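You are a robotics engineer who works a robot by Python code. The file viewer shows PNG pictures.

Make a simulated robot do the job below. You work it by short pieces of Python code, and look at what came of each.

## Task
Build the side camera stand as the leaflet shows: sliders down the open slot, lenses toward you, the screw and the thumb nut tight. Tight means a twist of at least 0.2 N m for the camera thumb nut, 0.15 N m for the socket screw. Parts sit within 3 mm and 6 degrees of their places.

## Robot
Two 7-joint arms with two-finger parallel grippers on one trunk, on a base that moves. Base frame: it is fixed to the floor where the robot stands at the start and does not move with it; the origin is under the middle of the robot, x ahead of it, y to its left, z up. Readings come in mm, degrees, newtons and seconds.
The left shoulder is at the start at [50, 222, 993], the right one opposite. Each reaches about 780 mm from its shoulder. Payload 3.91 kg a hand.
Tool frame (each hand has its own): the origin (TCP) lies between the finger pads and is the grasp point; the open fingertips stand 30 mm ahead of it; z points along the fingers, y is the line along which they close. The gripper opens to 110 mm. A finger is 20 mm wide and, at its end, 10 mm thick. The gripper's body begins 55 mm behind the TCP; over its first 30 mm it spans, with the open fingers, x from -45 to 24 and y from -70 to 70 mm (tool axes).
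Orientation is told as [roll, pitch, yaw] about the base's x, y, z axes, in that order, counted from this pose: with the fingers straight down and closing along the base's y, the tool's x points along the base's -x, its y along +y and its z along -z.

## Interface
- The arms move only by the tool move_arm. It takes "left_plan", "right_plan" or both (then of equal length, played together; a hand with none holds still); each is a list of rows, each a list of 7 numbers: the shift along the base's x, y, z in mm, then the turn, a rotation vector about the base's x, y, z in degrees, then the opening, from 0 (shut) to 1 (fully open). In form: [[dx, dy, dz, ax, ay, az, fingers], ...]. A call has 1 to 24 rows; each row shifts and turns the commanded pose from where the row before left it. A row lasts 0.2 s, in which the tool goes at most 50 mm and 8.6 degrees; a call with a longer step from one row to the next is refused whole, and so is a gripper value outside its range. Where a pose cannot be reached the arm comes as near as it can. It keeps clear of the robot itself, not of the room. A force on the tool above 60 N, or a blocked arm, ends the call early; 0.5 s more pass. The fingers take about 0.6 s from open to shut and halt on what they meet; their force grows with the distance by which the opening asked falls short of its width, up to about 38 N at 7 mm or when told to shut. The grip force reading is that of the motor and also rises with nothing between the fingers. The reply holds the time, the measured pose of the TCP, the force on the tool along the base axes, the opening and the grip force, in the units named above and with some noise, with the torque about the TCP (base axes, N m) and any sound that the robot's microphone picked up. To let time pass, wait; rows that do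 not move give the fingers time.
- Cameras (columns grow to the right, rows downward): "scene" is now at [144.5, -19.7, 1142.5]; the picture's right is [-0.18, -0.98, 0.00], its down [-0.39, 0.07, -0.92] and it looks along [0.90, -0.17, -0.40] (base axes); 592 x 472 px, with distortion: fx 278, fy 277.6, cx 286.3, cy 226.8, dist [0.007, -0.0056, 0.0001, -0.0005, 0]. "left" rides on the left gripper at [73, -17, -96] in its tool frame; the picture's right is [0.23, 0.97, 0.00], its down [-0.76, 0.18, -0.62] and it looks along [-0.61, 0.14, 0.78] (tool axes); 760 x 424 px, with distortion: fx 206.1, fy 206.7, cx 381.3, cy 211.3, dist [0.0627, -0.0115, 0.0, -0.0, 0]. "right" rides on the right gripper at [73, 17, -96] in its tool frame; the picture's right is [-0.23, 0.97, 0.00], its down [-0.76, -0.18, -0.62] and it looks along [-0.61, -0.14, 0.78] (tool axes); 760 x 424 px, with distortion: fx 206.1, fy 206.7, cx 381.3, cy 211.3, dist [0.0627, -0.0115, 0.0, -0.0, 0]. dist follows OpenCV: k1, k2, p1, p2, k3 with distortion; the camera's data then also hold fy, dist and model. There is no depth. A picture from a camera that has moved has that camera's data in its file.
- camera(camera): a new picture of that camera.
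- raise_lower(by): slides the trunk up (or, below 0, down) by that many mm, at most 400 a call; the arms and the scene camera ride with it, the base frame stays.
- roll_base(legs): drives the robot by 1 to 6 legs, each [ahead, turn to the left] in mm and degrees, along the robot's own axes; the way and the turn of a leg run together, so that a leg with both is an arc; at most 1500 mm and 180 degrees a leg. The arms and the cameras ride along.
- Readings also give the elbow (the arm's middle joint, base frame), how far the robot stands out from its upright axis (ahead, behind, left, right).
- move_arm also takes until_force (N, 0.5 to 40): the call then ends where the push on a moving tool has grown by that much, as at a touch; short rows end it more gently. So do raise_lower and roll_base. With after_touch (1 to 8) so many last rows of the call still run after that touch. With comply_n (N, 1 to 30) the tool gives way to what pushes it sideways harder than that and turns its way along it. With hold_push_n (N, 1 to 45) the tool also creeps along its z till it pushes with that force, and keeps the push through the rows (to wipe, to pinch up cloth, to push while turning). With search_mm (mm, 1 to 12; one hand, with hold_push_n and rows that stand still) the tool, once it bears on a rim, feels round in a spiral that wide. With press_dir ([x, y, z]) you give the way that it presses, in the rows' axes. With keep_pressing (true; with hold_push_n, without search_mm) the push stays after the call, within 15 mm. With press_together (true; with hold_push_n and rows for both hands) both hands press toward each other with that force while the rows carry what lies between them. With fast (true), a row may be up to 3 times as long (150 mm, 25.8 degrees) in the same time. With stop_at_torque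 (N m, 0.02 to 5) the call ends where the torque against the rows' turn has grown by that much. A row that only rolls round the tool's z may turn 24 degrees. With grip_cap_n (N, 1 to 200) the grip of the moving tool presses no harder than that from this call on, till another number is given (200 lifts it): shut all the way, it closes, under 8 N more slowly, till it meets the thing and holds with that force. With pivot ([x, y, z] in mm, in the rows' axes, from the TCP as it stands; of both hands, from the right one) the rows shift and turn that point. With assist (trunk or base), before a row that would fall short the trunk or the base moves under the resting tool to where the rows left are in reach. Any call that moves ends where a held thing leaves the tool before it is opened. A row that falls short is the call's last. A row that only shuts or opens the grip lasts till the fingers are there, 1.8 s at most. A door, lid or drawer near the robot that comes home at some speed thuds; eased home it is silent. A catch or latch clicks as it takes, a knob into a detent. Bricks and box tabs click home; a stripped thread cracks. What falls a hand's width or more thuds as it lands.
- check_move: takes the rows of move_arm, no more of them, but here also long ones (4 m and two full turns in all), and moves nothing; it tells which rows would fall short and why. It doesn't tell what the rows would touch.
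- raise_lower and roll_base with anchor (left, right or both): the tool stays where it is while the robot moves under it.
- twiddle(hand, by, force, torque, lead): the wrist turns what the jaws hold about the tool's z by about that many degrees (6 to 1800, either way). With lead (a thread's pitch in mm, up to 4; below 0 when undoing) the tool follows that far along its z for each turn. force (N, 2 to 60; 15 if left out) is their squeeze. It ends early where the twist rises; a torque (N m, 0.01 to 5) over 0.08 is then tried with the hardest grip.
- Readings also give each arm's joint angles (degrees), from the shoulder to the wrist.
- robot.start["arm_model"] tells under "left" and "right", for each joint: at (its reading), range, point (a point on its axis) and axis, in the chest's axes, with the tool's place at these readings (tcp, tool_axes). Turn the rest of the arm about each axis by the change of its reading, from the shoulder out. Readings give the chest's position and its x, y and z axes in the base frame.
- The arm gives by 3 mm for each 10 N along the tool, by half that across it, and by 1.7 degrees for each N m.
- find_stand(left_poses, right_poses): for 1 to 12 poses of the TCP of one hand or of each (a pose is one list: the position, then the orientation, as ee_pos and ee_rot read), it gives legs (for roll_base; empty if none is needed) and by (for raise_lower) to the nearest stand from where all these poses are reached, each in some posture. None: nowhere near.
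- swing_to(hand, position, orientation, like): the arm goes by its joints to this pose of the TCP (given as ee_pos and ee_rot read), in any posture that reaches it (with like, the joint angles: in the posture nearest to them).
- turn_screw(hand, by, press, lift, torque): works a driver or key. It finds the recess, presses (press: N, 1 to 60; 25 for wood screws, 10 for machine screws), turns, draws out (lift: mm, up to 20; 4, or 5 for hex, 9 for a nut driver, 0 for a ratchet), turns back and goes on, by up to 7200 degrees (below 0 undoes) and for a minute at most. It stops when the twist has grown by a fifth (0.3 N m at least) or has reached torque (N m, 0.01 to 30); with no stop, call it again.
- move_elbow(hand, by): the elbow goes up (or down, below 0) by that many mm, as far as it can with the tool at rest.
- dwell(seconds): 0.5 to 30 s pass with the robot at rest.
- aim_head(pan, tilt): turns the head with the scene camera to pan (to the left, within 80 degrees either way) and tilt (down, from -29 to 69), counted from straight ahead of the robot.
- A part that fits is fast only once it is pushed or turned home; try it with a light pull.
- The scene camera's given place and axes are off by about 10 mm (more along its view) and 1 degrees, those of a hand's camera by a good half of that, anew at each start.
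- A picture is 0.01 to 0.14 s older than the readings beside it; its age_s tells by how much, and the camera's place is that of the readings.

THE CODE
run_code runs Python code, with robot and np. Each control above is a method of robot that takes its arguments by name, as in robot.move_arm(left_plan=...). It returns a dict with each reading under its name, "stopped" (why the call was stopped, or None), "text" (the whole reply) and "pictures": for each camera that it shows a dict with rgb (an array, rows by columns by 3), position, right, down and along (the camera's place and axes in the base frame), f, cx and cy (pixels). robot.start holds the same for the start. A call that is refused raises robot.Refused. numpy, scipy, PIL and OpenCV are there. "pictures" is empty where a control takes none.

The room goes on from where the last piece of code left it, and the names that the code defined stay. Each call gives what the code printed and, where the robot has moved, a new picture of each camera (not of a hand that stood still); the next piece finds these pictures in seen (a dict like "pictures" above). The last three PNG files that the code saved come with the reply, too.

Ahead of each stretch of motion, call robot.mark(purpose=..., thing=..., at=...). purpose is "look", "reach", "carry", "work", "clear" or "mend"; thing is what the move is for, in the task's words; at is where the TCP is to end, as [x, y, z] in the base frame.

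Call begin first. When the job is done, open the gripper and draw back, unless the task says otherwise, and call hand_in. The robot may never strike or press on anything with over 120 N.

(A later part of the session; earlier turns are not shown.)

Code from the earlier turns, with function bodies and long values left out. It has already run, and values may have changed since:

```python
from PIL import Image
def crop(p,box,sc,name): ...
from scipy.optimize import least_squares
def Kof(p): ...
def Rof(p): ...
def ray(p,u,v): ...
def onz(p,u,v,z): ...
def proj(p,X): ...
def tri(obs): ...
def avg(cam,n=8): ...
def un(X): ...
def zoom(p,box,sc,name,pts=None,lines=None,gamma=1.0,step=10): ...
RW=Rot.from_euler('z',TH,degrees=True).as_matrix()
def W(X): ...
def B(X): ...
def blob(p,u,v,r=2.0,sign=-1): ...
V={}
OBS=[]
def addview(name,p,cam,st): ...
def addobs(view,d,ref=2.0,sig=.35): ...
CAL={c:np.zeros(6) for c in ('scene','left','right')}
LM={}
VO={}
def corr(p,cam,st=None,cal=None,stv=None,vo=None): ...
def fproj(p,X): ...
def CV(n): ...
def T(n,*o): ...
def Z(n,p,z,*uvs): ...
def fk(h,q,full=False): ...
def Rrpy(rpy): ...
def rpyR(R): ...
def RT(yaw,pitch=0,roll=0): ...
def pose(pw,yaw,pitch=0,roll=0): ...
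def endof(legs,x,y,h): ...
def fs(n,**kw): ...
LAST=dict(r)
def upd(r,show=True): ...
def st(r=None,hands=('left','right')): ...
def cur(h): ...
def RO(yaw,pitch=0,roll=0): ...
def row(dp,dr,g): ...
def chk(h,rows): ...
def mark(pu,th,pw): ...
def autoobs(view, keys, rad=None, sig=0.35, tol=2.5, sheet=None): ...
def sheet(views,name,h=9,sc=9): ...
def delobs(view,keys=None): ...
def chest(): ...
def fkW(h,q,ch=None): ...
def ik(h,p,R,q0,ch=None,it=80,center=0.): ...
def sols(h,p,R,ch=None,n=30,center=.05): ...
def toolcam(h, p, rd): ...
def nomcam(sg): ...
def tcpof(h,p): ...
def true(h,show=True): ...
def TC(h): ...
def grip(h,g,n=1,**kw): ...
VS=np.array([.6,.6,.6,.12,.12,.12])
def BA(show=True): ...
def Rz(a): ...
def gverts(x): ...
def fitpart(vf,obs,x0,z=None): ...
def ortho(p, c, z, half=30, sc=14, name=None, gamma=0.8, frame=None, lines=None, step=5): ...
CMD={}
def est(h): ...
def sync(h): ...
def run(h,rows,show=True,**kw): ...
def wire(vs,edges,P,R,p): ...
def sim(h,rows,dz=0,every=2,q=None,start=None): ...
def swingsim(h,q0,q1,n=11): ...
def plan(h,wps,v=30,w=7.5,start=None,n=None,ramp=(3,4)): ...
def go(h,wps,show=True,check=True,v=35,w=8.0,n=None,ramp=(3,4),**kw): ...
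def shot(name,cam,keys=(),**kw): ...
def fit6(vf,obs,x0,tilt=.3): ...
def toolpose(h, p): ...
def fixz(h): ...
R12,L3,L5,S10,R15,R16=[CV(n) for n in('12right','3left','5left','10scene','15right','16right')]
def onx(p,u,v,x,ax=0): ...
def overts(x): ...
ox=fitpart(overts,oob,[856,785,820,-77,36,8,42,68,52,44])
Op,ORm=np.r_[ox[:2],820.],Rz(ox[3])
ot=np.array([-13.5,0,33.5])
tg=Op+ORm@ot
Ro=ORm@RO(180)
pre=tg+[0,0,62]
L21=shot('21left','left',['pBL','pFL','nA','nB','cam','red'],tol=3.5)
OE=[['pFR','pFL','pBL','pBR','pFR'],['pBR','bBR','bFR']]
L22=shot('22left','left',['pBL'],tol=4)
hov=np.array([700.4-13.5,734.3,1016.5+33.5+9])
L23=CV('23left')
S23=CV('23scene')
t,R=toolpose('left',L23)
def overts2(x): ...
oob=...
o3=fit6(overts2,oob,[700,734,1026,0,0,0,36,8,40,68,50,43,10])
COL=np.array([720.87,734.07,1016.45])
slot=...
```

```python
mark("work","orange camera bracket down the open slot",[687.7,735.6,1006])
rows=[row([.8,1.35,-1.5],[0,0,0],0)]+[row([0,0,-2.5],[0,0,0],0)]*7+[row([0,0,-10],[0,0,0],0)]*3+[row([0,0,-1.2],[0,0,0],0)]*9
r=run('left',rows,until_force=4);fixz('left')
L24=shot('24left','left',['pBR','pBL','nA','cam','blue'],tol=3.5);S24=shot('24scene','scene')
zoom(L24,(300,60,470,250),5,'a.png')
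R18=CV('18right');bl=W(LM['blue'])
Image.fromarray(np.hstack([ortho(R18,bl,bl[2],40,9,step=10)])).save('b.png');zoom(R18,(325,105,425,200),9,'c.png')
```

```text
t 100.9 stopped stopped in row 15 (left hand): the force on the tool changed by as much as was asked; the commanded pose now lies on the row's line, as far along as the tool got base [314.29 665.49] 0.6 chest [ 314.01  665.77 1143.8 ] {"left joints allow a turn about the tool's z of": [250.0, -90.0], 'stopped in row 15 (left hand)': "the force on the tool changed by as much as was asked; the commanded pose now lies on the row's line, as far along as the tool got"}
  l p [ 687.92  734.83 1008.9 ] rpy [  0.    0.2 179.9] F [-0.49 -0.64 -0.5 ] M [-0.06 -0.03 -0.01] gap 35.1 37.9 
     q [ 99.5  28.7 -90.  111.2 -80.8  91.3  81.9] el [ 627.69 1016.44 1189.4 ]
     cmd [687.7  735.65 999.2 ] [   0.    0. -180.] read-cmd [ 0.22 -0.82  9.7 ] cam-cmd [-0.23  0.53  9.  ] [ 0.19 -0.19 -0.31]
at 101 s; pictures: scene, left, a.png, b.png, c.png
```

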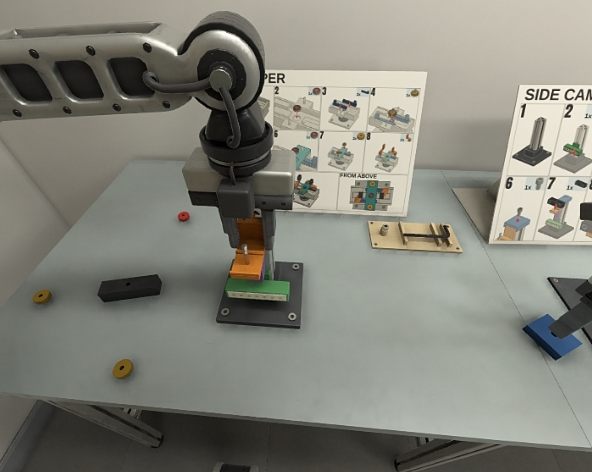

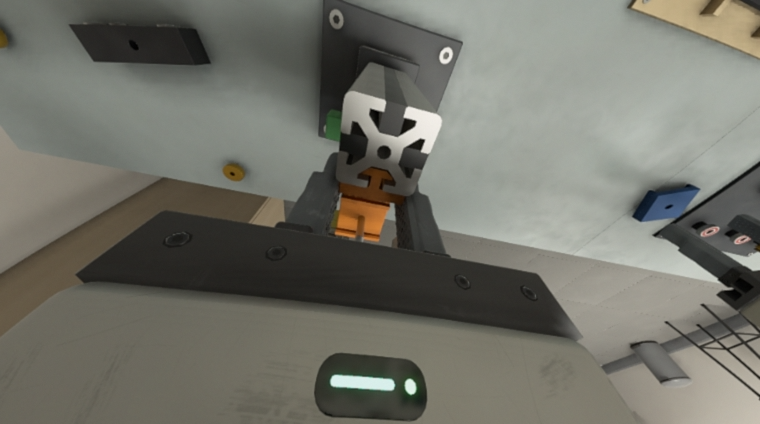

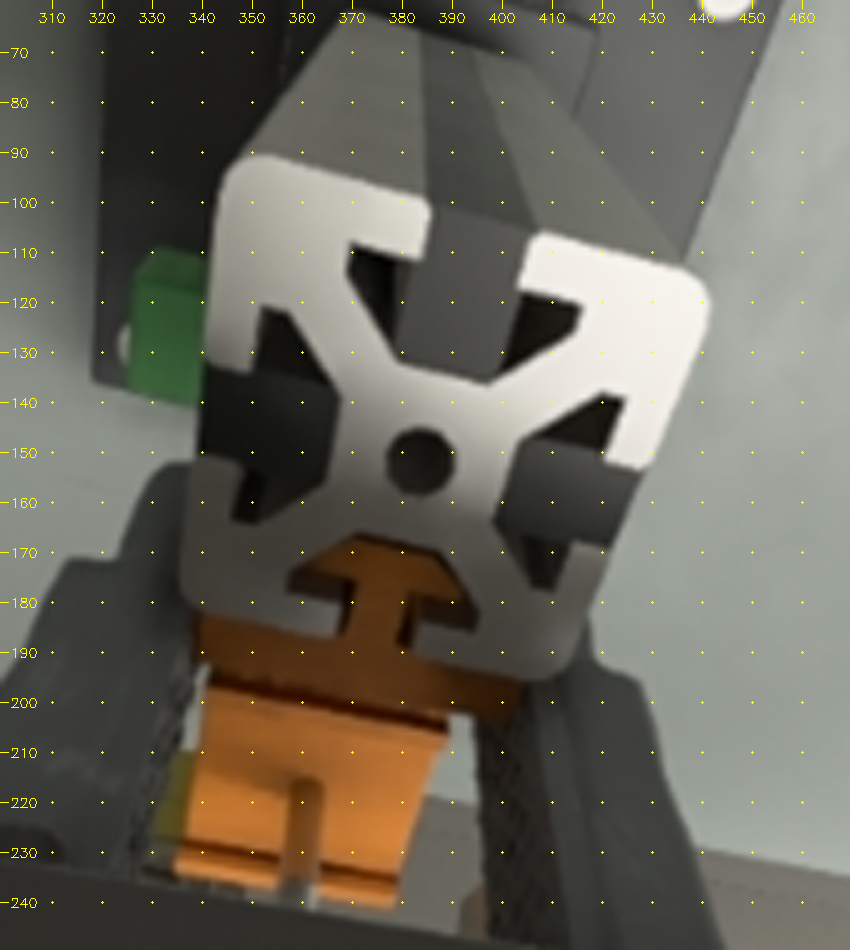

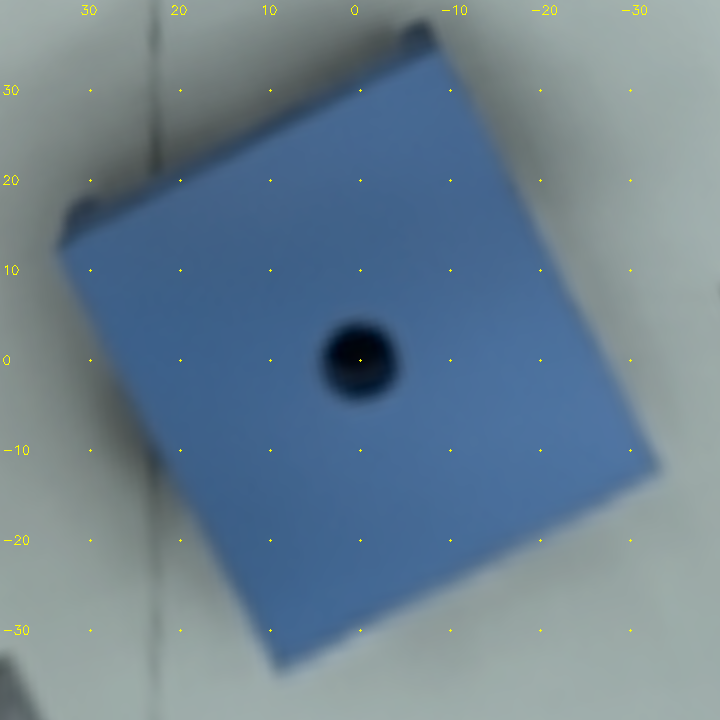

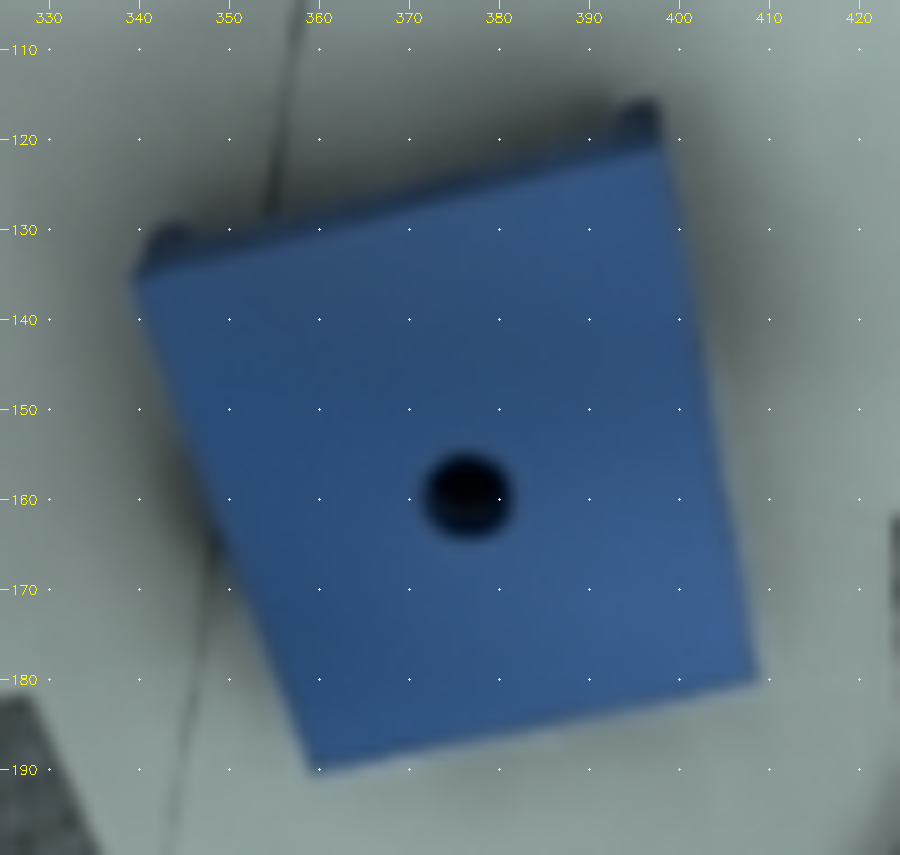

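```python
cp=W(LM['cam']);cyaw=13.7
mark("clear","orange camera bracket",[686,740,1068])
r=grip('left',46,show=False)
mark("reach","black camera",[cp[0],cp[1],912])
r=go('left',[([686,735.6,1040],None,50,16),([686,750,1070],None,60,25),([691,900,1050],RO(188),100,38),([cp[0],cp[1]-6,960],RO(180+cyaw),110,30),([cp[0],cp[1],912],None,110,18)],ramp=(2,3))
S25=shot('25scene','scene',['pFL','pFR','pBR','nA','red','bFL','bFR','col','blue'])
R25=shot('25right','right',['blue','be2'],tol=3)
a=Z('blue',R18,834,(339,136),(398.5,121),(409,180.3),(359,190.6));v1=(a[0]-a[3]+a[1]-a[2]);v2=(a[0]-a[1]+a[3]-a[2])
byaw=(np.degrees(np.arctan2(v1[1],v1[0]))+np.degrees(np.arctan2(v2[1],v2[0]))-90)/2;print(a.mean(0),byaw,np.linalg.norm(v1)/2,np.linalg.norm(v2)/2,[o[2:4] for o in OBS if o[1]=='blue' and o[0] in('18right','25right')])
zoom(S25,(205,180,305,310),8,'a.png',gamma=.8)
```

```text
every row is in reach
t 105.0 stopped None base [314.29 665.49] 0.6 chest [ 314.65  665.7  1144.9 ] {"left joints allow a turn about the tool's z of": [230.0, -110.0]}
  l p [692.48 971.31 909.5 ] rpy [  -0.1   -0.2 -166.3] F [0.28 0.43 0.1 ] M [-0.01  0.03 -0.02] gap 110.1 0.0 
     q [ 86.   69.7 -94.5 115.8 -94.8  83.3  59.4] el [ 483.32 1160.58 1133.9 ]
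     cmd [693.65 971.43 912.  ] [   0.     0.  -166.3] read-cmd [-1.17 -0.11 -2.5 ] cam-cmd [-0.08 -0.5  -2.06] [-0.02  0.11 -0.29]
blue [[674.2, 303.6, 834.0], [696.7, 260.6, 834.0], [650.0, 236.0, 834.0], [627.3, 279.0, 834.0]]
[662.05 269.78 834.  ] 27.712300505766166 52.88721939580164 48.573103319481916 [(np.float64(376.5609377302598), np.float64(159.46195261049792)), (np.float64(376.5486671970293), np.float64(159.4603502576173))]
at 105 s; pictures: scene, left, a.png
```

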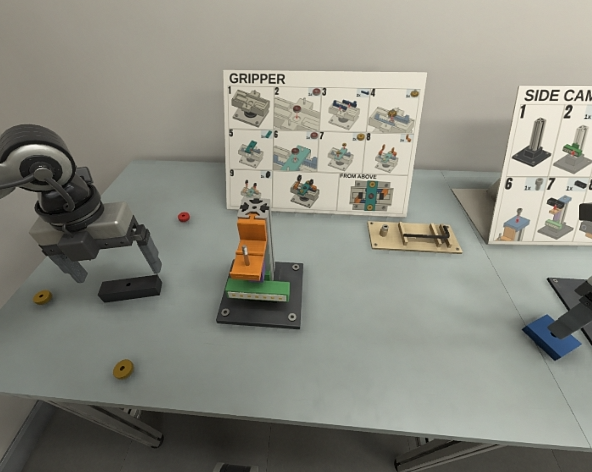

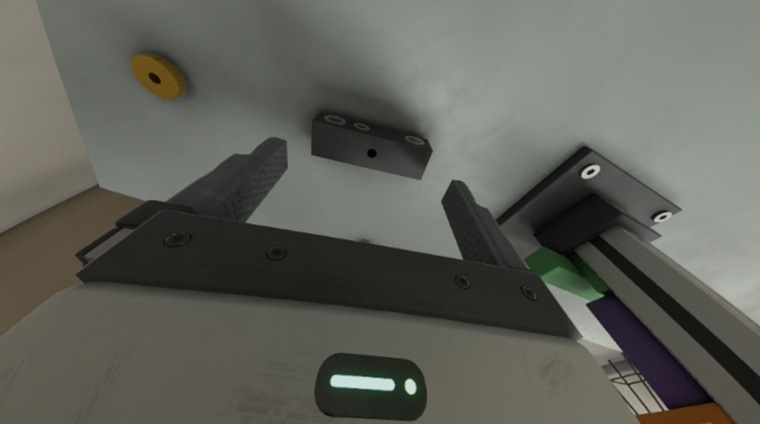

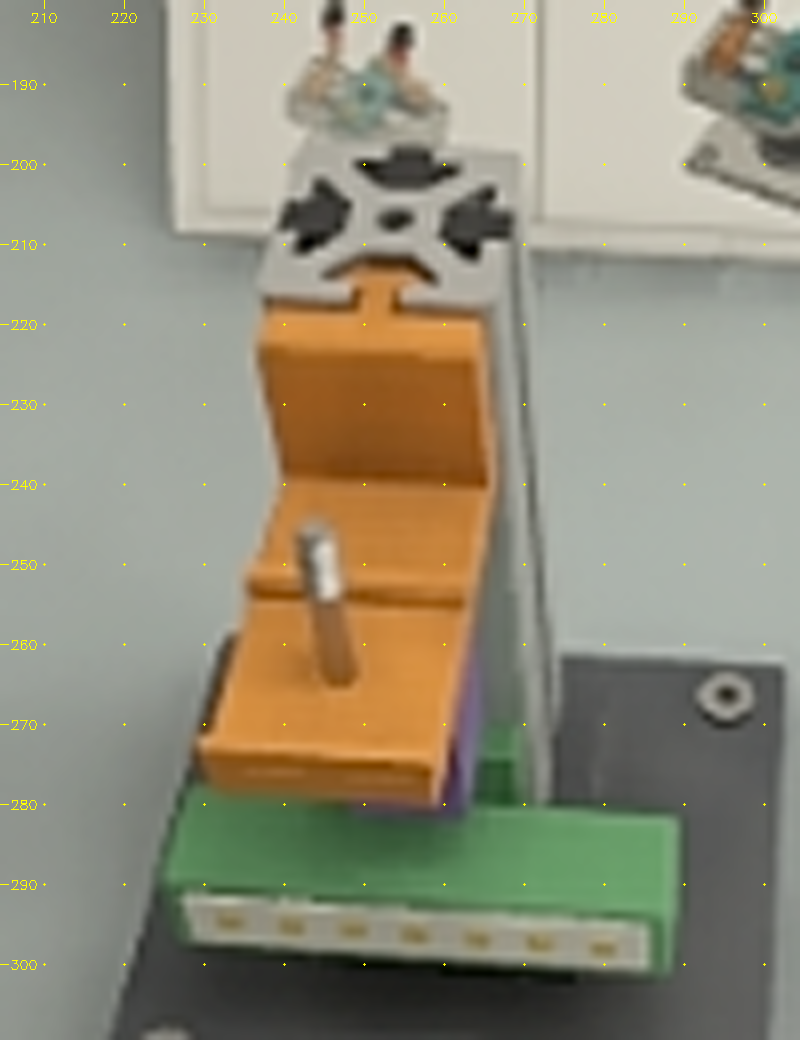

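```python
delobs('25right')
tg=np.array([662.0,270.8,853.3]);Rb=RO(180+27.7)
mark("reach","blue cap",tg)
r=go('right',[(tg+[0,0,20],Rb,64,16),(tg,None,60,8)],ramp=(2,3))
r=grip('right',0)
R26=shot('26right','right')
assert 44<LAST['right_finger_gap']<51
hov=np.array([720.9,734.3,1016.5+33+8])
mark("carry","blue cap",[720.9,734,1040])
r=go('right',[(tg+[0,0,20],None,0,12),(tg+[8,60,130],RO(202),0,36),([716,660,1085],RO(182),0,42),(hov+[0,-10,20],RO(180),0,25),(hov,None,0,10)],ramp=(2,3))
R27=shot('27right','right',['pBR','pBL','bFR'],tol=3.5);sheet(['27right'],'b.png',h=12,sc=7)
S27=shot('27scene','scene',['pFL','pFR','pBR','nA','red'])
Image.fromarray(np.hstack([zoom(R26,(310,90,450,230),5,None),zoom(R27,(310,90,450,230),5,None)])).save('a.png')
zoom(S27,(205,160,295,260),9,'c.png',gamma=.8)
```

```text
every row is in reach
t 106.6 stopped None base [314.29 665.49] 0.6 chest [ 314.72  665.63 1144.9 ] {"right joints allow a turn about the tool's z of": [170.0, -170.0]}
  r p [663.56 269.07 852.9 ] rpy [  -0.1   -0.1 -152.7] F [-0.49 -0.92  0.  ] M [0.01 0.01 0.  ] gap 60.6 0.1 
     q [  48.3   84.1  -66.1  112.3 -100.4   75.4    1.9] el [ 413.78  153.84 1120.5 ]
     cmd [662.  270.8 853.3] [   0.     0.  -152.3] read-cmd [ 1.56 -1.73 -0.4 ] cam-cmd [-1.02 -0.85 -1.08] [ 0.06  0.11 -0.16]
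t 107.6 stopped None base [314.29 665.49] 0.6 chest [ 314.65  665.7  1144.9 ] {'left_mean force': [-0.23, -0.16, 0.2], 'right_mean force': [0.07, 0.2, 0.01], "right joints allow a turn about the tool's z of": [170.0, -170.0]}
  r p [662.5  269.98 853.2 ] rpy [  -0.1   -0.1 -152.7] F [-0.92  0.35  0.4 ] M [ 0.01  0.03 -0.01] gap 48.0 37.8 
     q [  48.3   84.1  -66.   112.3 -100.4   75.4    1.9] el [ 412.81  150.3  1116.9 ]
     cmd [662.  270.8 853.3] [   0.     0.  -152.3] read-cmd [ 0.5  -0.82 -0.1 ] cam-cmd [-1.19 -0.84 -0.56] [ 0.06  0.12 -0.17]
every row is in reach
t 112.0 stopped None base [314.29 665.49] 0.6 chest [ 314.08  665.41 1144.6 ] {"right joints allow a turn about the tool's z of": [90.0, -250.0]}
  r p [ 721.59  733.88 1055.  ] rpy [ -0.1  -0.2 179.5] F [ 0.64 -0.21 -0.5 ] M [ 0.01 -0.01  0.  ] gap 48.0 38.4 
     q [100.6   2.3 -83.5  81.6 -80.3  98.2  81.6] el [ 658.21  454.02 1200.4 ]
     cmd [ 720.9  734.3 1057.5] [  0.   0. 180.] read-cmd [ 0.69 -0.42 -2.5 ] cam-cmd [-0.15 -0.97 -2.26] [ 0.08  0.17 -0.26]
at 112 s; pictures: scene, right, b.png, a.png, c.png
```

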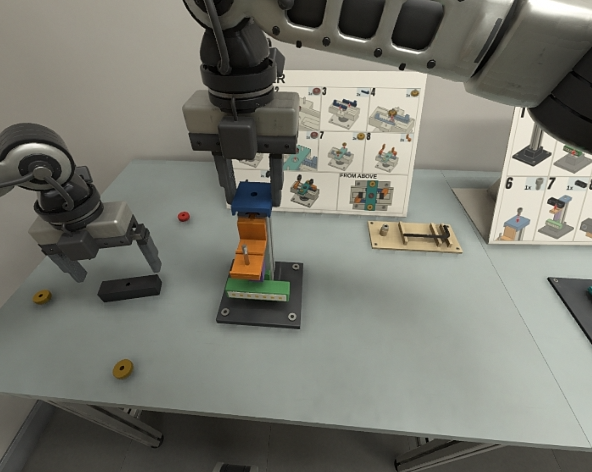

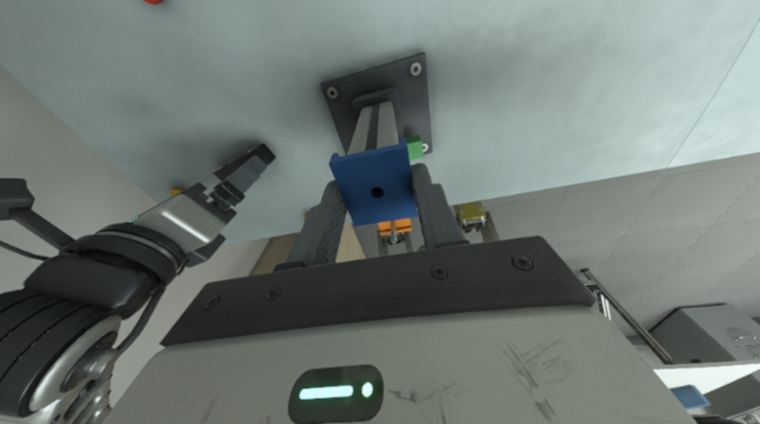

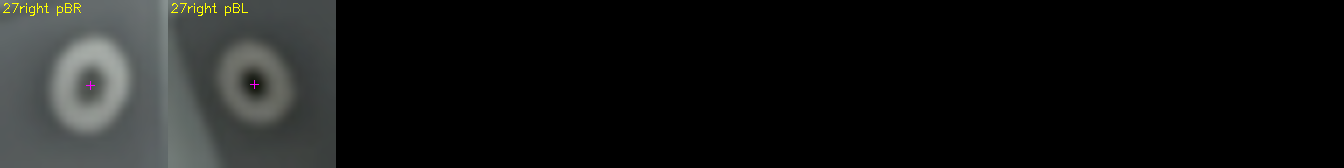

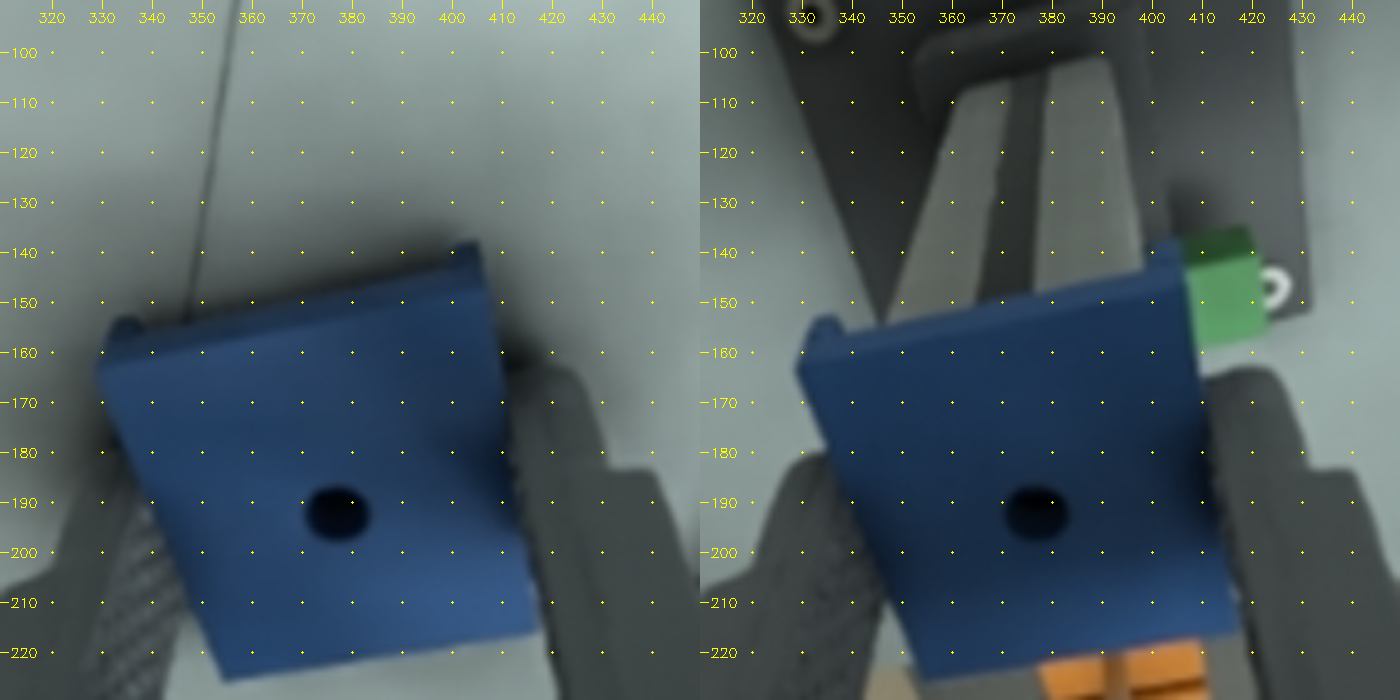

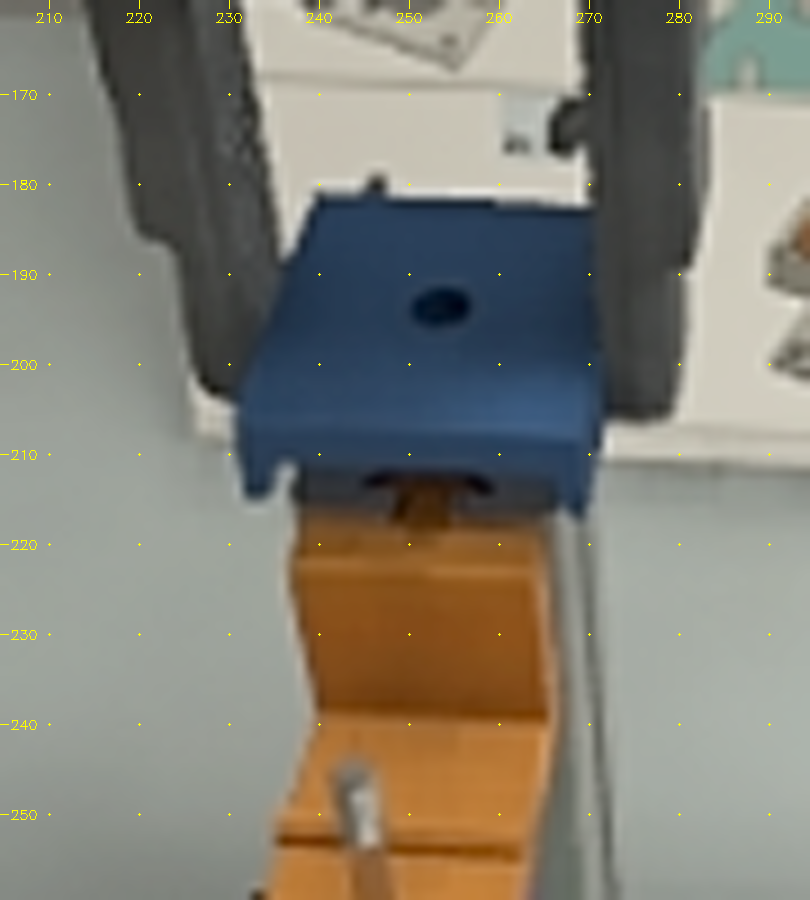

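```python
def refview(name,keys=None):
    # refine one view's pose from known landmarks
    ob=[o for o in OBS if o[0]==name and o[1] in LM];v=V[name]
    def res(x):
        q=corr(v['p'],v['cam'],v['st'],vo=x);return np.r_[((fproj(q,np.array([LM[o[1]] for o in ob]))-np.array([o[2:4] for o in ob]))/.2).ravel(),x/VS]
    so=least_squares(res,np.zeros(6));VO[name]=so.x;print(name,W(so.x[:3]),so.x[3:],'rms',np.sqrt((so.fun[:-6]**2).mean())*.2);return CV(name)
R27=refview('27right');S27=refview('27scene');S25=refview('25scene')
def bverts(x):
    L,w,h=x
    return dict(FL=[-L/2,w/2,0],FR=[-L/2,-w/2,0],BL=[L/2,w/2,0],BR=[L/2,-w/2,0],hole=[0,0,0],bFL=[-L/2,w/2,-h],bFR=[-L/2,-w/2,-h],bBL=[L/2,w/2,-h],bBR=[L/2,-w/2,-h])
h1=blob(R27,377,192.3,8);h2=blob(S27,253.4,193.6,4);print(h1,h2);T('hole',(R27,*h1),(S27,*h2))
bob=[(R27,dict(BL=(328.7,163.3),BR=(406.7,146),FR=(417.8,215.7),FL=(354,226.3),hole=h1,bBL=(332.3,153.2),bBR=(405,137.2))),(S27,dict(BL=(239.7,181),FL=(230.5,206.5),FR=(271,208.5),hole=h2,bFL=(231.7,215),bFR=(270,217.3)))]
b3=fit6(bverts,bob,[720,734,1036,0,0,0,53,48.5,13])
print(toolpose('right',R27)[0], onz(S25,*blob(S25,253.8,207,3),1016.5)@RW)
```

```text
27right [ 0.62 -0.23 -0.09] [-0.14 -0.06  0.01] rms 0.032502641563624146
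27scene [ 0.07 -0.03  0.05] [-0.    0.01  0.01] rms 0.03864635515211004
25scene [0.12 0.19 0.53] [-0.02  0.08  0.02] rms 0.14154482321511308
(np.float64(377.03357229061857), np.float64(191.78020105417806)) (np.float64(253.77479195427506), np.float64(193.63850640950352))
hole [ 722.37  732.67 1037.12] [0.01 0.01]
[ 722.05  732.73 1036.75    0.22    0.07   -0.34   53.36   48.81   14.72] rms 0.36488839444846494
[ 721.61  732.99 1054.95] [ 720.92  734.13 1016.5 ]
at 112 s; pictures: none, as the robot has not moved
```

```python
rows=[row([-1.2,1.2,-1.5],[0,0,.3],0)]+[row([0,0,-2],[0,0,0],0)]*5+[row([0,0,-1.1],[0,0,0],0)]*7
r=run('right',rows,until_force=4);fixz('right')
R28=shot('28right','right',['pBR','pBL'],tol=3.5);S28=shot('28scene','scene',['pFL','pFR','pBR','nA','red']);R28=refview('28right');S28=refview('28scene')
h1=blob(R28,377,192.3,8);u,v=fproj(S28,B([720.9,734,1022.5]))[0];h2=blob(S28,u,v,4);print(h1,h2);T('hole',(R28,*h1),(S28,*h2))
Image.fromarray(np.hstack([zoom(R28,(310,90,450,230),5,None,gamma=.7),zoom(S28,(220,170,290,240),10,None,gamma=.7)])).save('a.png')
R11=CV('11right');R12=CV('12right');sp=W(LM['screw'])
Image.fromarray(np.hstack([ortho(p,sp,sp[2],15,16) for p in (R11,R12,S25)])).save('b.png')
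Image.fromarray(np.hstack([zoom(R11,(505,125,565,175),12,None),zoom(S25,(365,205,405,255),12,None)])).save('c.png')
```

```text
t 114.6 stopped stopped in row 11 (right hand): the force on the tool changed by as much as was asked; the commanded pose now lies on the row's line, as far along as the tool got base [314.29 665.49] 0.6 chest [ 314.08  665.41 1144.6 ] {"right joints allow a turn about the tool's z of": [90.0, -250.0], 'stopped in row 11 (right hand)': "the force on the tool changed by as much as was asked; the commanded pose now lies on the row's line, as far along as the tool got"}
  r p [ 720.67  733.8  1044.2 ] rpy [  -0.1   -0.1 -179.9] F [-0.    0.14  0.  ] M [-0.03  0.01 -0.01] gap 48.0 38.1 
     q [ 99.4   2.4 -84.4  82.3 -81.3  97.   81.5] el [ 661.74  454.46 1194.1 ]
     cmd [ 719.7  735.5 1038.3] [   0.     0.  -179.7] read-cmd [ 0.97 -1.7   5.9 ] cam-cmd [ 1.35 -1.52  5.21] [0.14 0.14 0.01]
28right [ 0.25 -0.15 -0.11] [-0.07 -0.01 -0.02] rms 0.03211458564151403
28scene [ 0.06  0.03 -0.  ] [0.01 0.01 0.01] rms 0.028742212281178542
(np.float64(376.95575222735505), np.float64(192.2895912127197)) (np.float64(253.73502482113474), np.float64(201.3974844446903))
hole [ 721.32  733.72 1024.77] [0.04 0.04]
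at 115 s; pictures: scene, right, a.png, b.png, c.png
```

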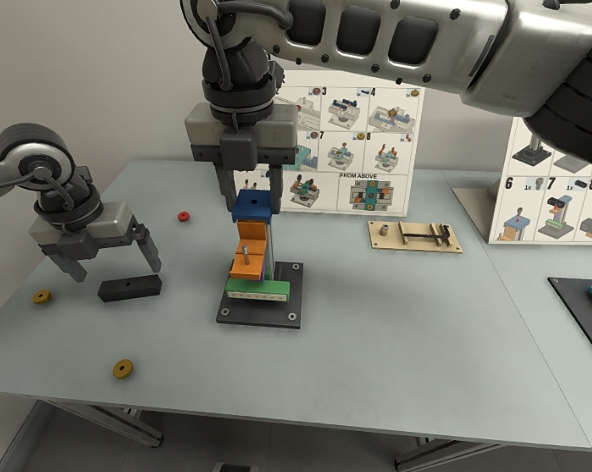

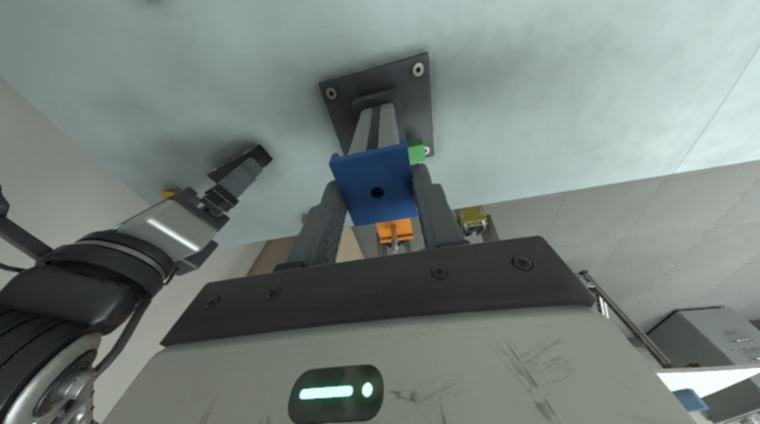

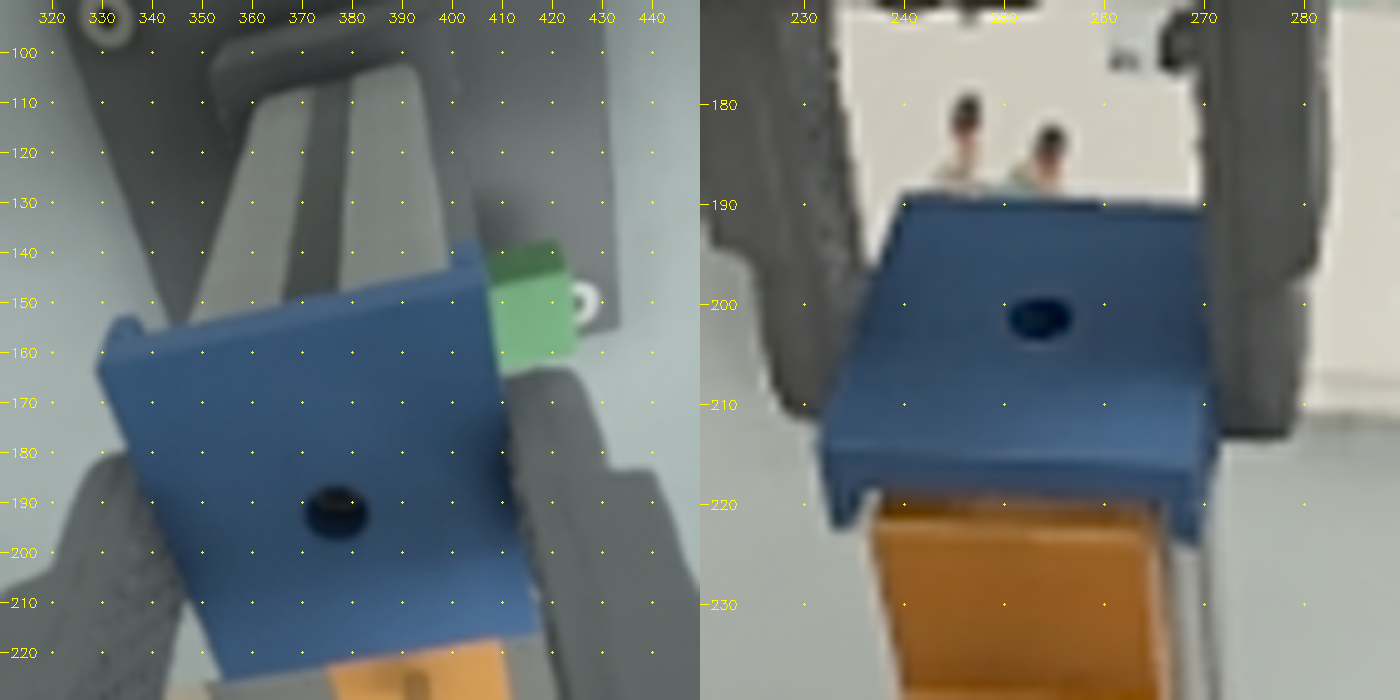

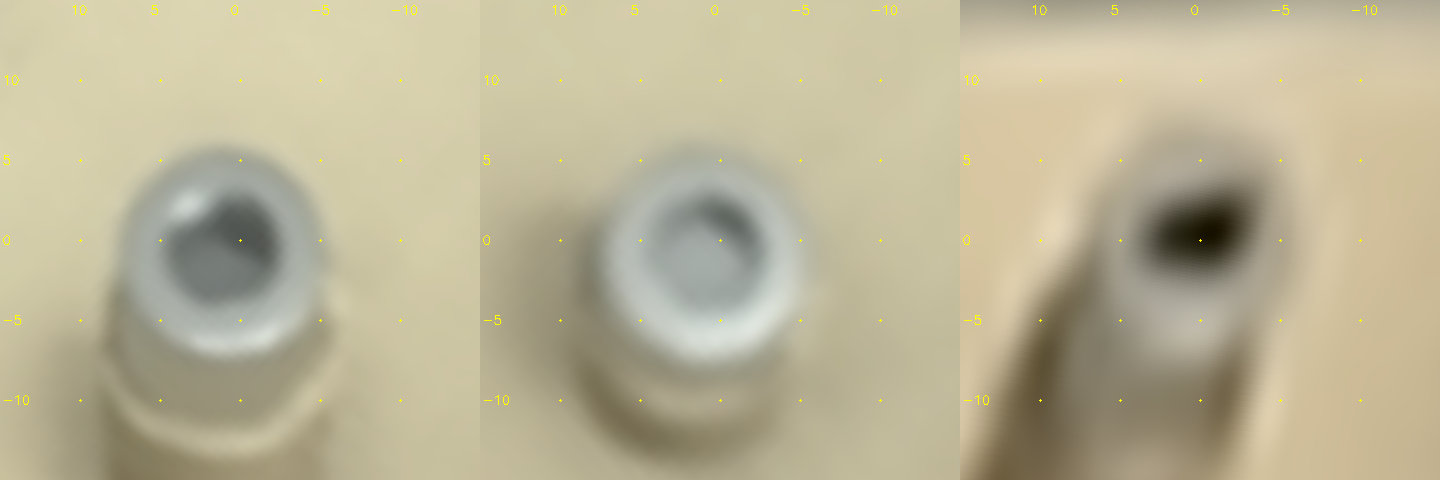

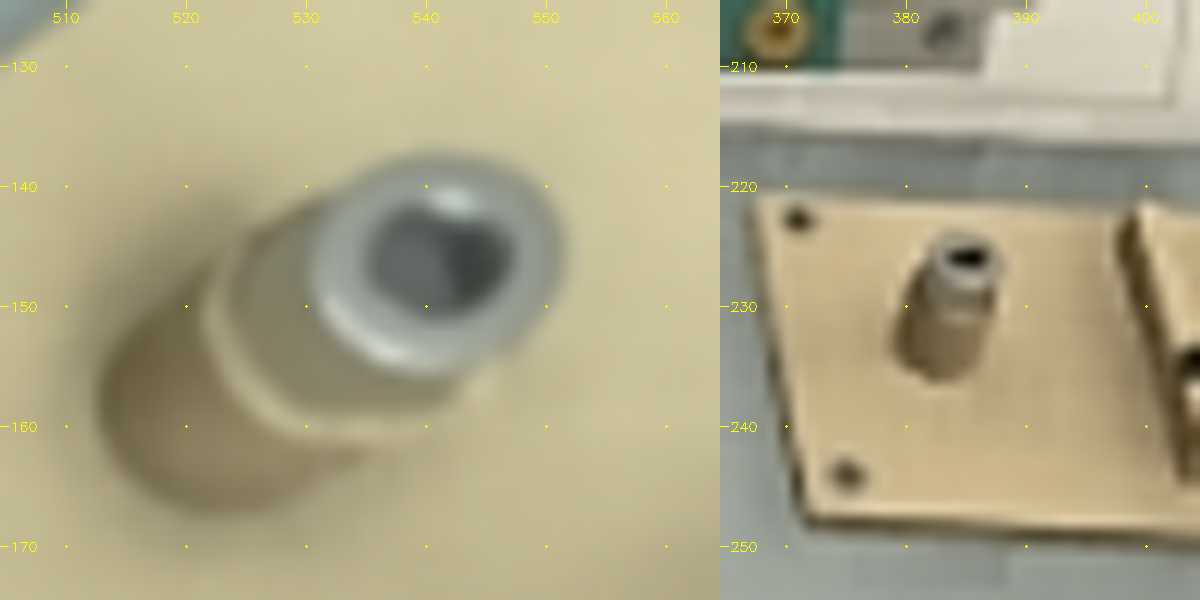

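```python
r=run('right',[row([-.35,.1,-.5],[0,0,0],0)],show=False)
mark("clear","blue cap",[720,730,1080])
r=grip('right',60,show=False)
sp=np.array([871.3,496.2,848.2]);Rs=RO(-140)
mark("reach","socket screw",sp+[0,0,23.5])
pre=sp+[0,.6,48]
r=go('right',[([719.5,735,1078],None,62,16),([790,620,1060],RO(-160),45,38),(pre+[-6,10,50],Rs,32,36),(pre,Rs,30,16)],ramp=(2,3))
R29=shot('29right','right',['bFL','bBL','pFR','pBR','bBR'],tol=3.5);sheet(['29right'],'b.png',h=12,sc=7)
S29=shot('29scene','scene',['pFL','pFR','pBR','nA','red'])
zoom(R29,(330,120,430,220),9,'a.png');zoom(S29,(205,170,305,290),8,'c.png',gamma=.8)
```

```text
every row is in reach
t 119.5 stopped None base [314.29 665.49] 0.6 chest [ 314.08  665.41 1144.6 ] {"right joints allow a turn about the tool's z of": [170.0, -170.0]}
  r p [871.19 494.66 895.2 ] rpy [  -0.4    0.1 -140.1] F [0.28 0.28 0.4 ] M [0.05 0.02 0.01] gap 29.1 0.0 
     q [ 83.1  27.7 -89.4  66.5 -94.2  85.2  -0.4] el [ 639.37  325.23 1111.3 ]
     cmd [871.3 496.8 896.2] [  -0.    0. -140.] read-cmd [-0.11 -2.14 -1.  ] cam-cmd [-1.54 -2.71 -0.77] [0.29 0.26 0.09]
skip 29right bFL
at 120 s; pictures: scene, right, b.png, a.png, c.png
```

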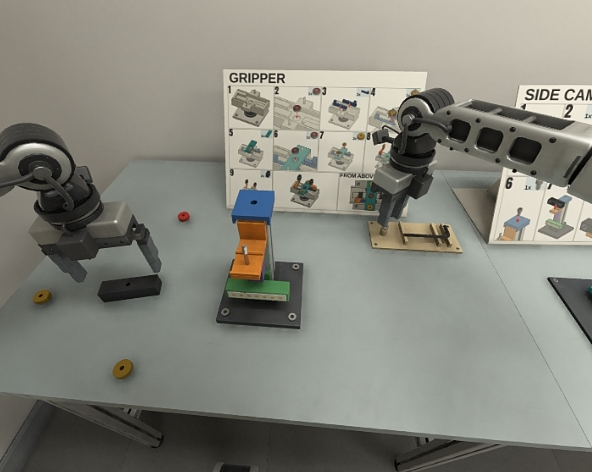

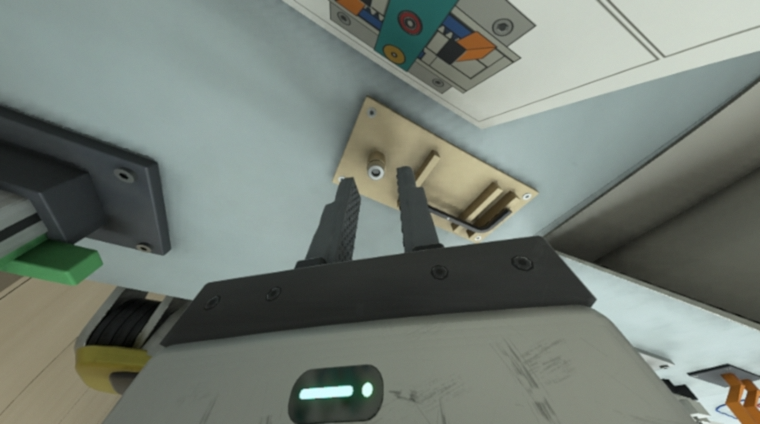

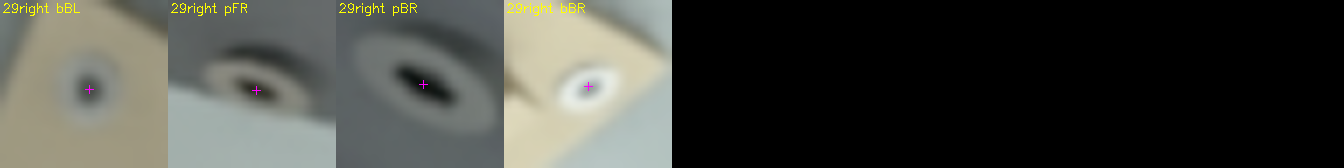

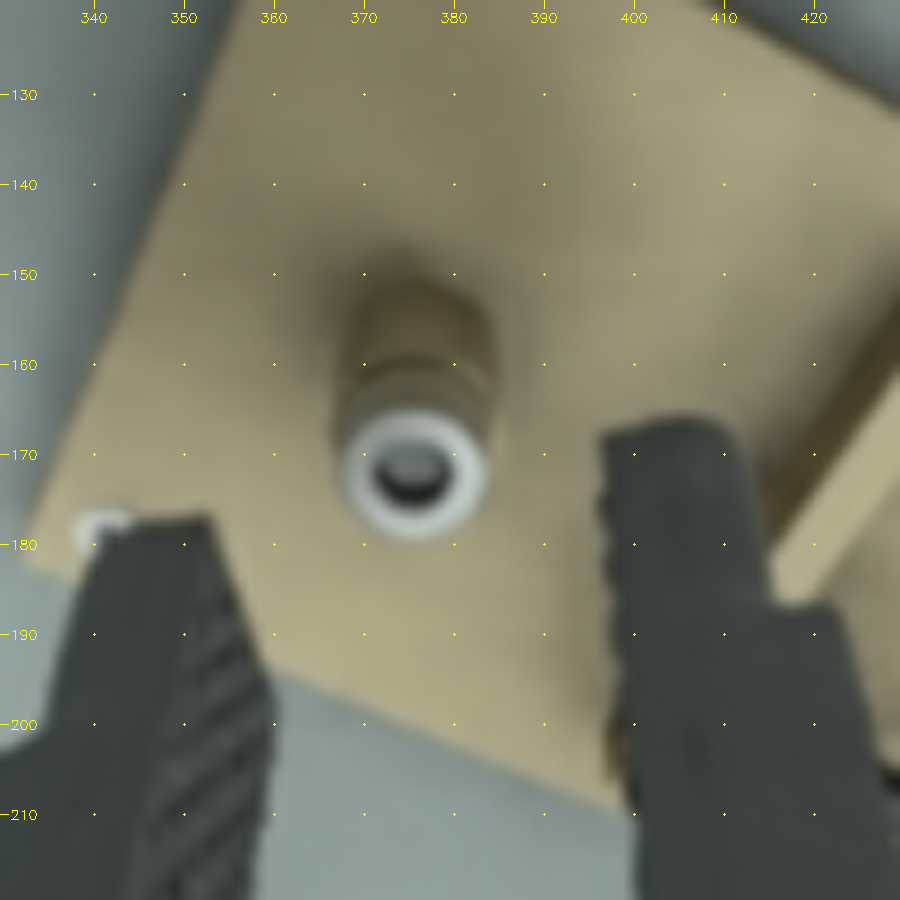

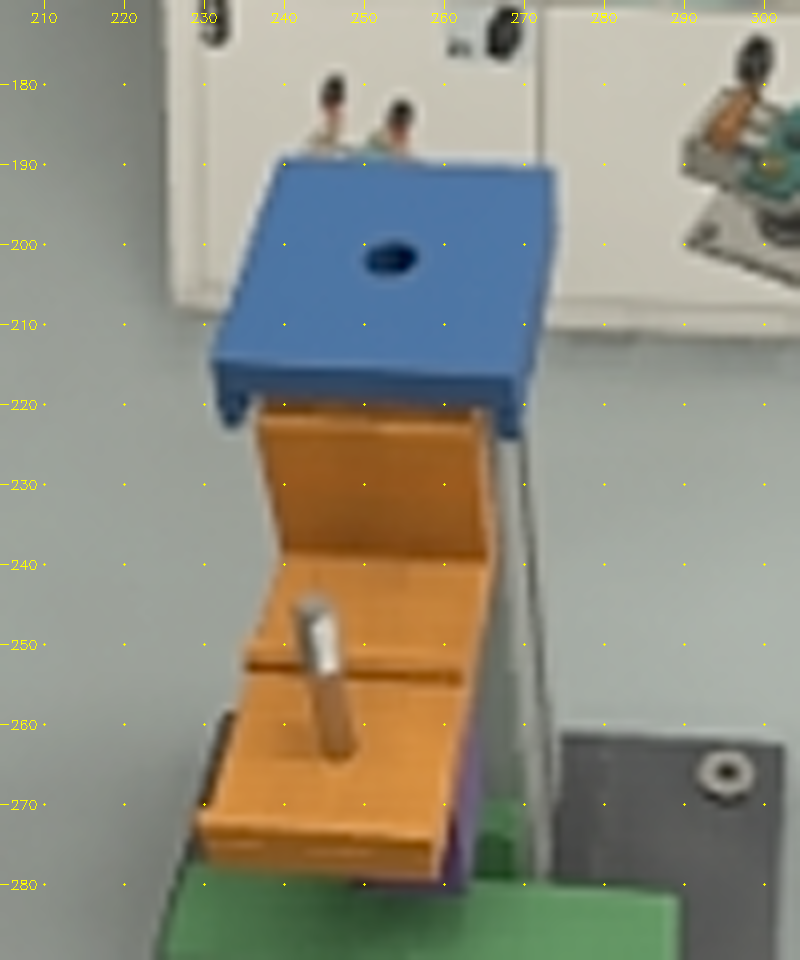

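```python
OBS[:]=[o for o in OBS if o[1]!='screw']
u12=fproj(R12,B(W(LM['screw'])+[-.9,.8,0]))[0]
addobs('11right',dict(screw=(541.1,146.3,0)));addobs('12right',dict(screw=(*u12,0)));addobs('29right',dict(screw=(375.5,172.2,0)));addobs('25scene',dict(screw=(384.8,226.1,0)))
delobs('29right',['pFR']);delobs('28scene');delobs('27scene');delobs('20scene');delobs('23scene');delobs('12scene')
BA(False);print(CAL['right'],W(LM['screw']),W(VO['29right'][:3]),W(LM['col']))
R29=CV('29right');t,R=toolpose('right',R29);sp=W(LM['screw']);print(t,rpyR(R),'screw in tool',R.T@(sp-t),'true-cmd',t-CMD['right'][0])
q=TC('right');print(np.array([onz(q,*uv,30) for uv in [(353,176.5),(360.7,198),(395.8,167.7)]]))
def circ(c,r,n=36): a=np.linspace(0,2*np.pi,n);return np.array(c)+r*np.c_[np.cos(a),np.sin(a),0*a]
R11=CV('11right')
cs=[circ(sp,6.5),circ(sp-[0,0,8],6.5),circ(sp-[0,0,8],7.6),circ(sp-[0,0,24],7.6)]
Image.fromarray(np.hstack([zoom(R11,(505,125,565,180),12,None,lines=[fproj(R11,B(c)) for c in cs]),zoom(R29,(350,135,400,190),12,None,lines=[fproj(R29,B(c)) for c in cs])])).save('a.png')
```

```text
[ 3.56  0.36 -4.67  0.17 -0.11 -0.54] [870.5  496.26 849.64] [0.99 0.07 0.52] [ 720.75  734.03 1017.24]
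[870.87 494.13 895.88] [  -0.33    0.03 -139.91] screw in tool [ 1.07 -1.61 46.25] true-cmd [-0.43 -2.67 -0.32]
[[  9.5  -15.49  30.  ]
 [ -9.4  -15.44  30.  ]
 [  9.51  15.31  30.  ]]
at 120 s; pictures: a.png
```

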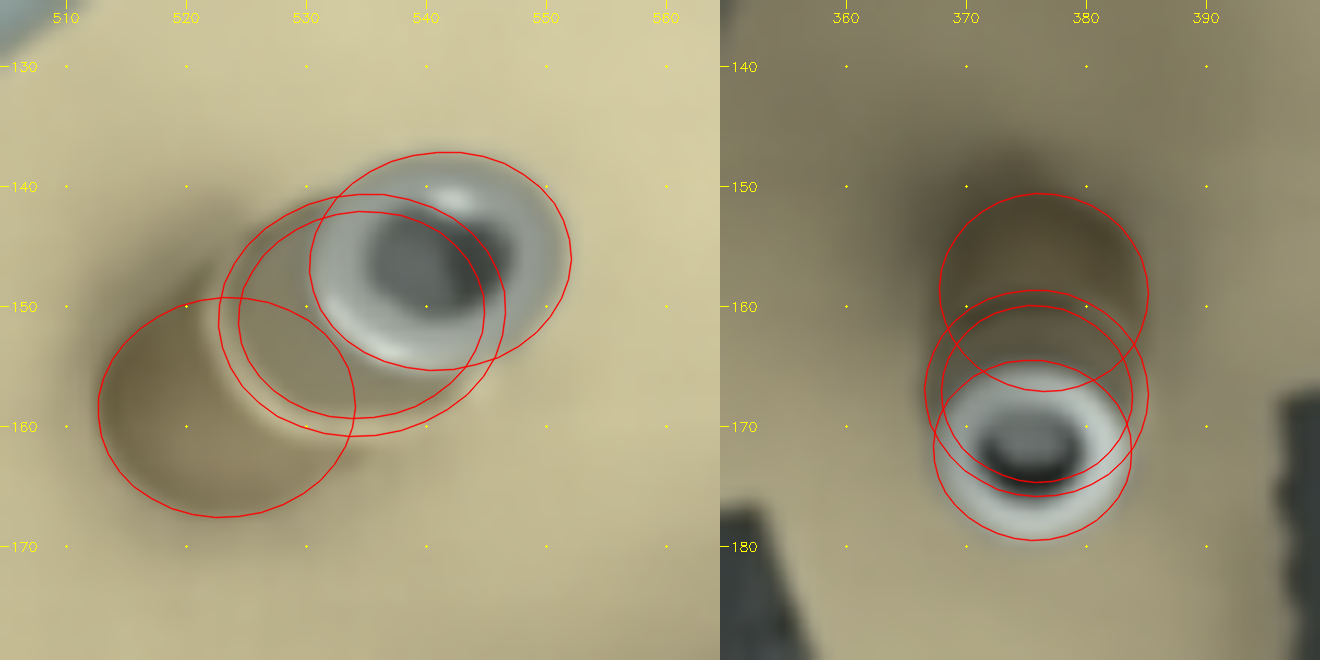

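```python
d=sp+[0,0,23.2]-t;print(d)
r=go('right',[(CMD['right'][0]+d*[1,.8,1],None,22)],v=8,ramp=(2,3))
R30=shot('30right','right',['bBL','pBR','bBR'],tol=3.5);R30=refview('30right')
t,R=toolpose('right',R30);print(t,rpyR(R),'screw in tool',R.T@(sp-t),'true-cmd',t-CMD['right'][0])
zoom(R30,(340,140,420,220),11,'a.png',lines=[fproj(R30,B(c)) for c in cs[:1]],pts=fproj(TC('right'),np.array([[0,0,23.2]])))
```

```text
[ -0.37   2.14 -23.04]
every row is in reach
t 121.0 stopped None base [314.29 665.49] 0.6 chest [ 314.08  665.41 1144.6 ] {"right joints allow a turn about the tool's z of": [170.0, -170.0]}
  r p [871.61 496.65 872.4 ] rpy [  -0.4    0.1 -140.1] F [-0.64  1.2   0.2 ] M [ 0.   -0.04 -0.03] gap 21.9 0.0 
     q [ 80.8  26.8 -90.1  65.1 -95.4  82.7  -0.6] el [ 638.5   329.18 1101.3 ]
     cmd [870.93 498.51 873.16] [  -0.    0. -140.] read-cmd [ 0.68 -1.86 -0.76] cam-cmd [-0.43 -2.2  -2.18] [0.31 0.22 0.04]
30right [0.5  0.04 1.14] [-0.13  0.06  0.02] rms 0.1179838823999852
[871.08 496.07 872.14] [  -0.25   -0.02 -139.94] screw in tool [-0.32 -0.42 22.5 ] true-cmd [ 0.16 -2.44 -1.02]
at 121 s; pictures: scene, right, a.png
```

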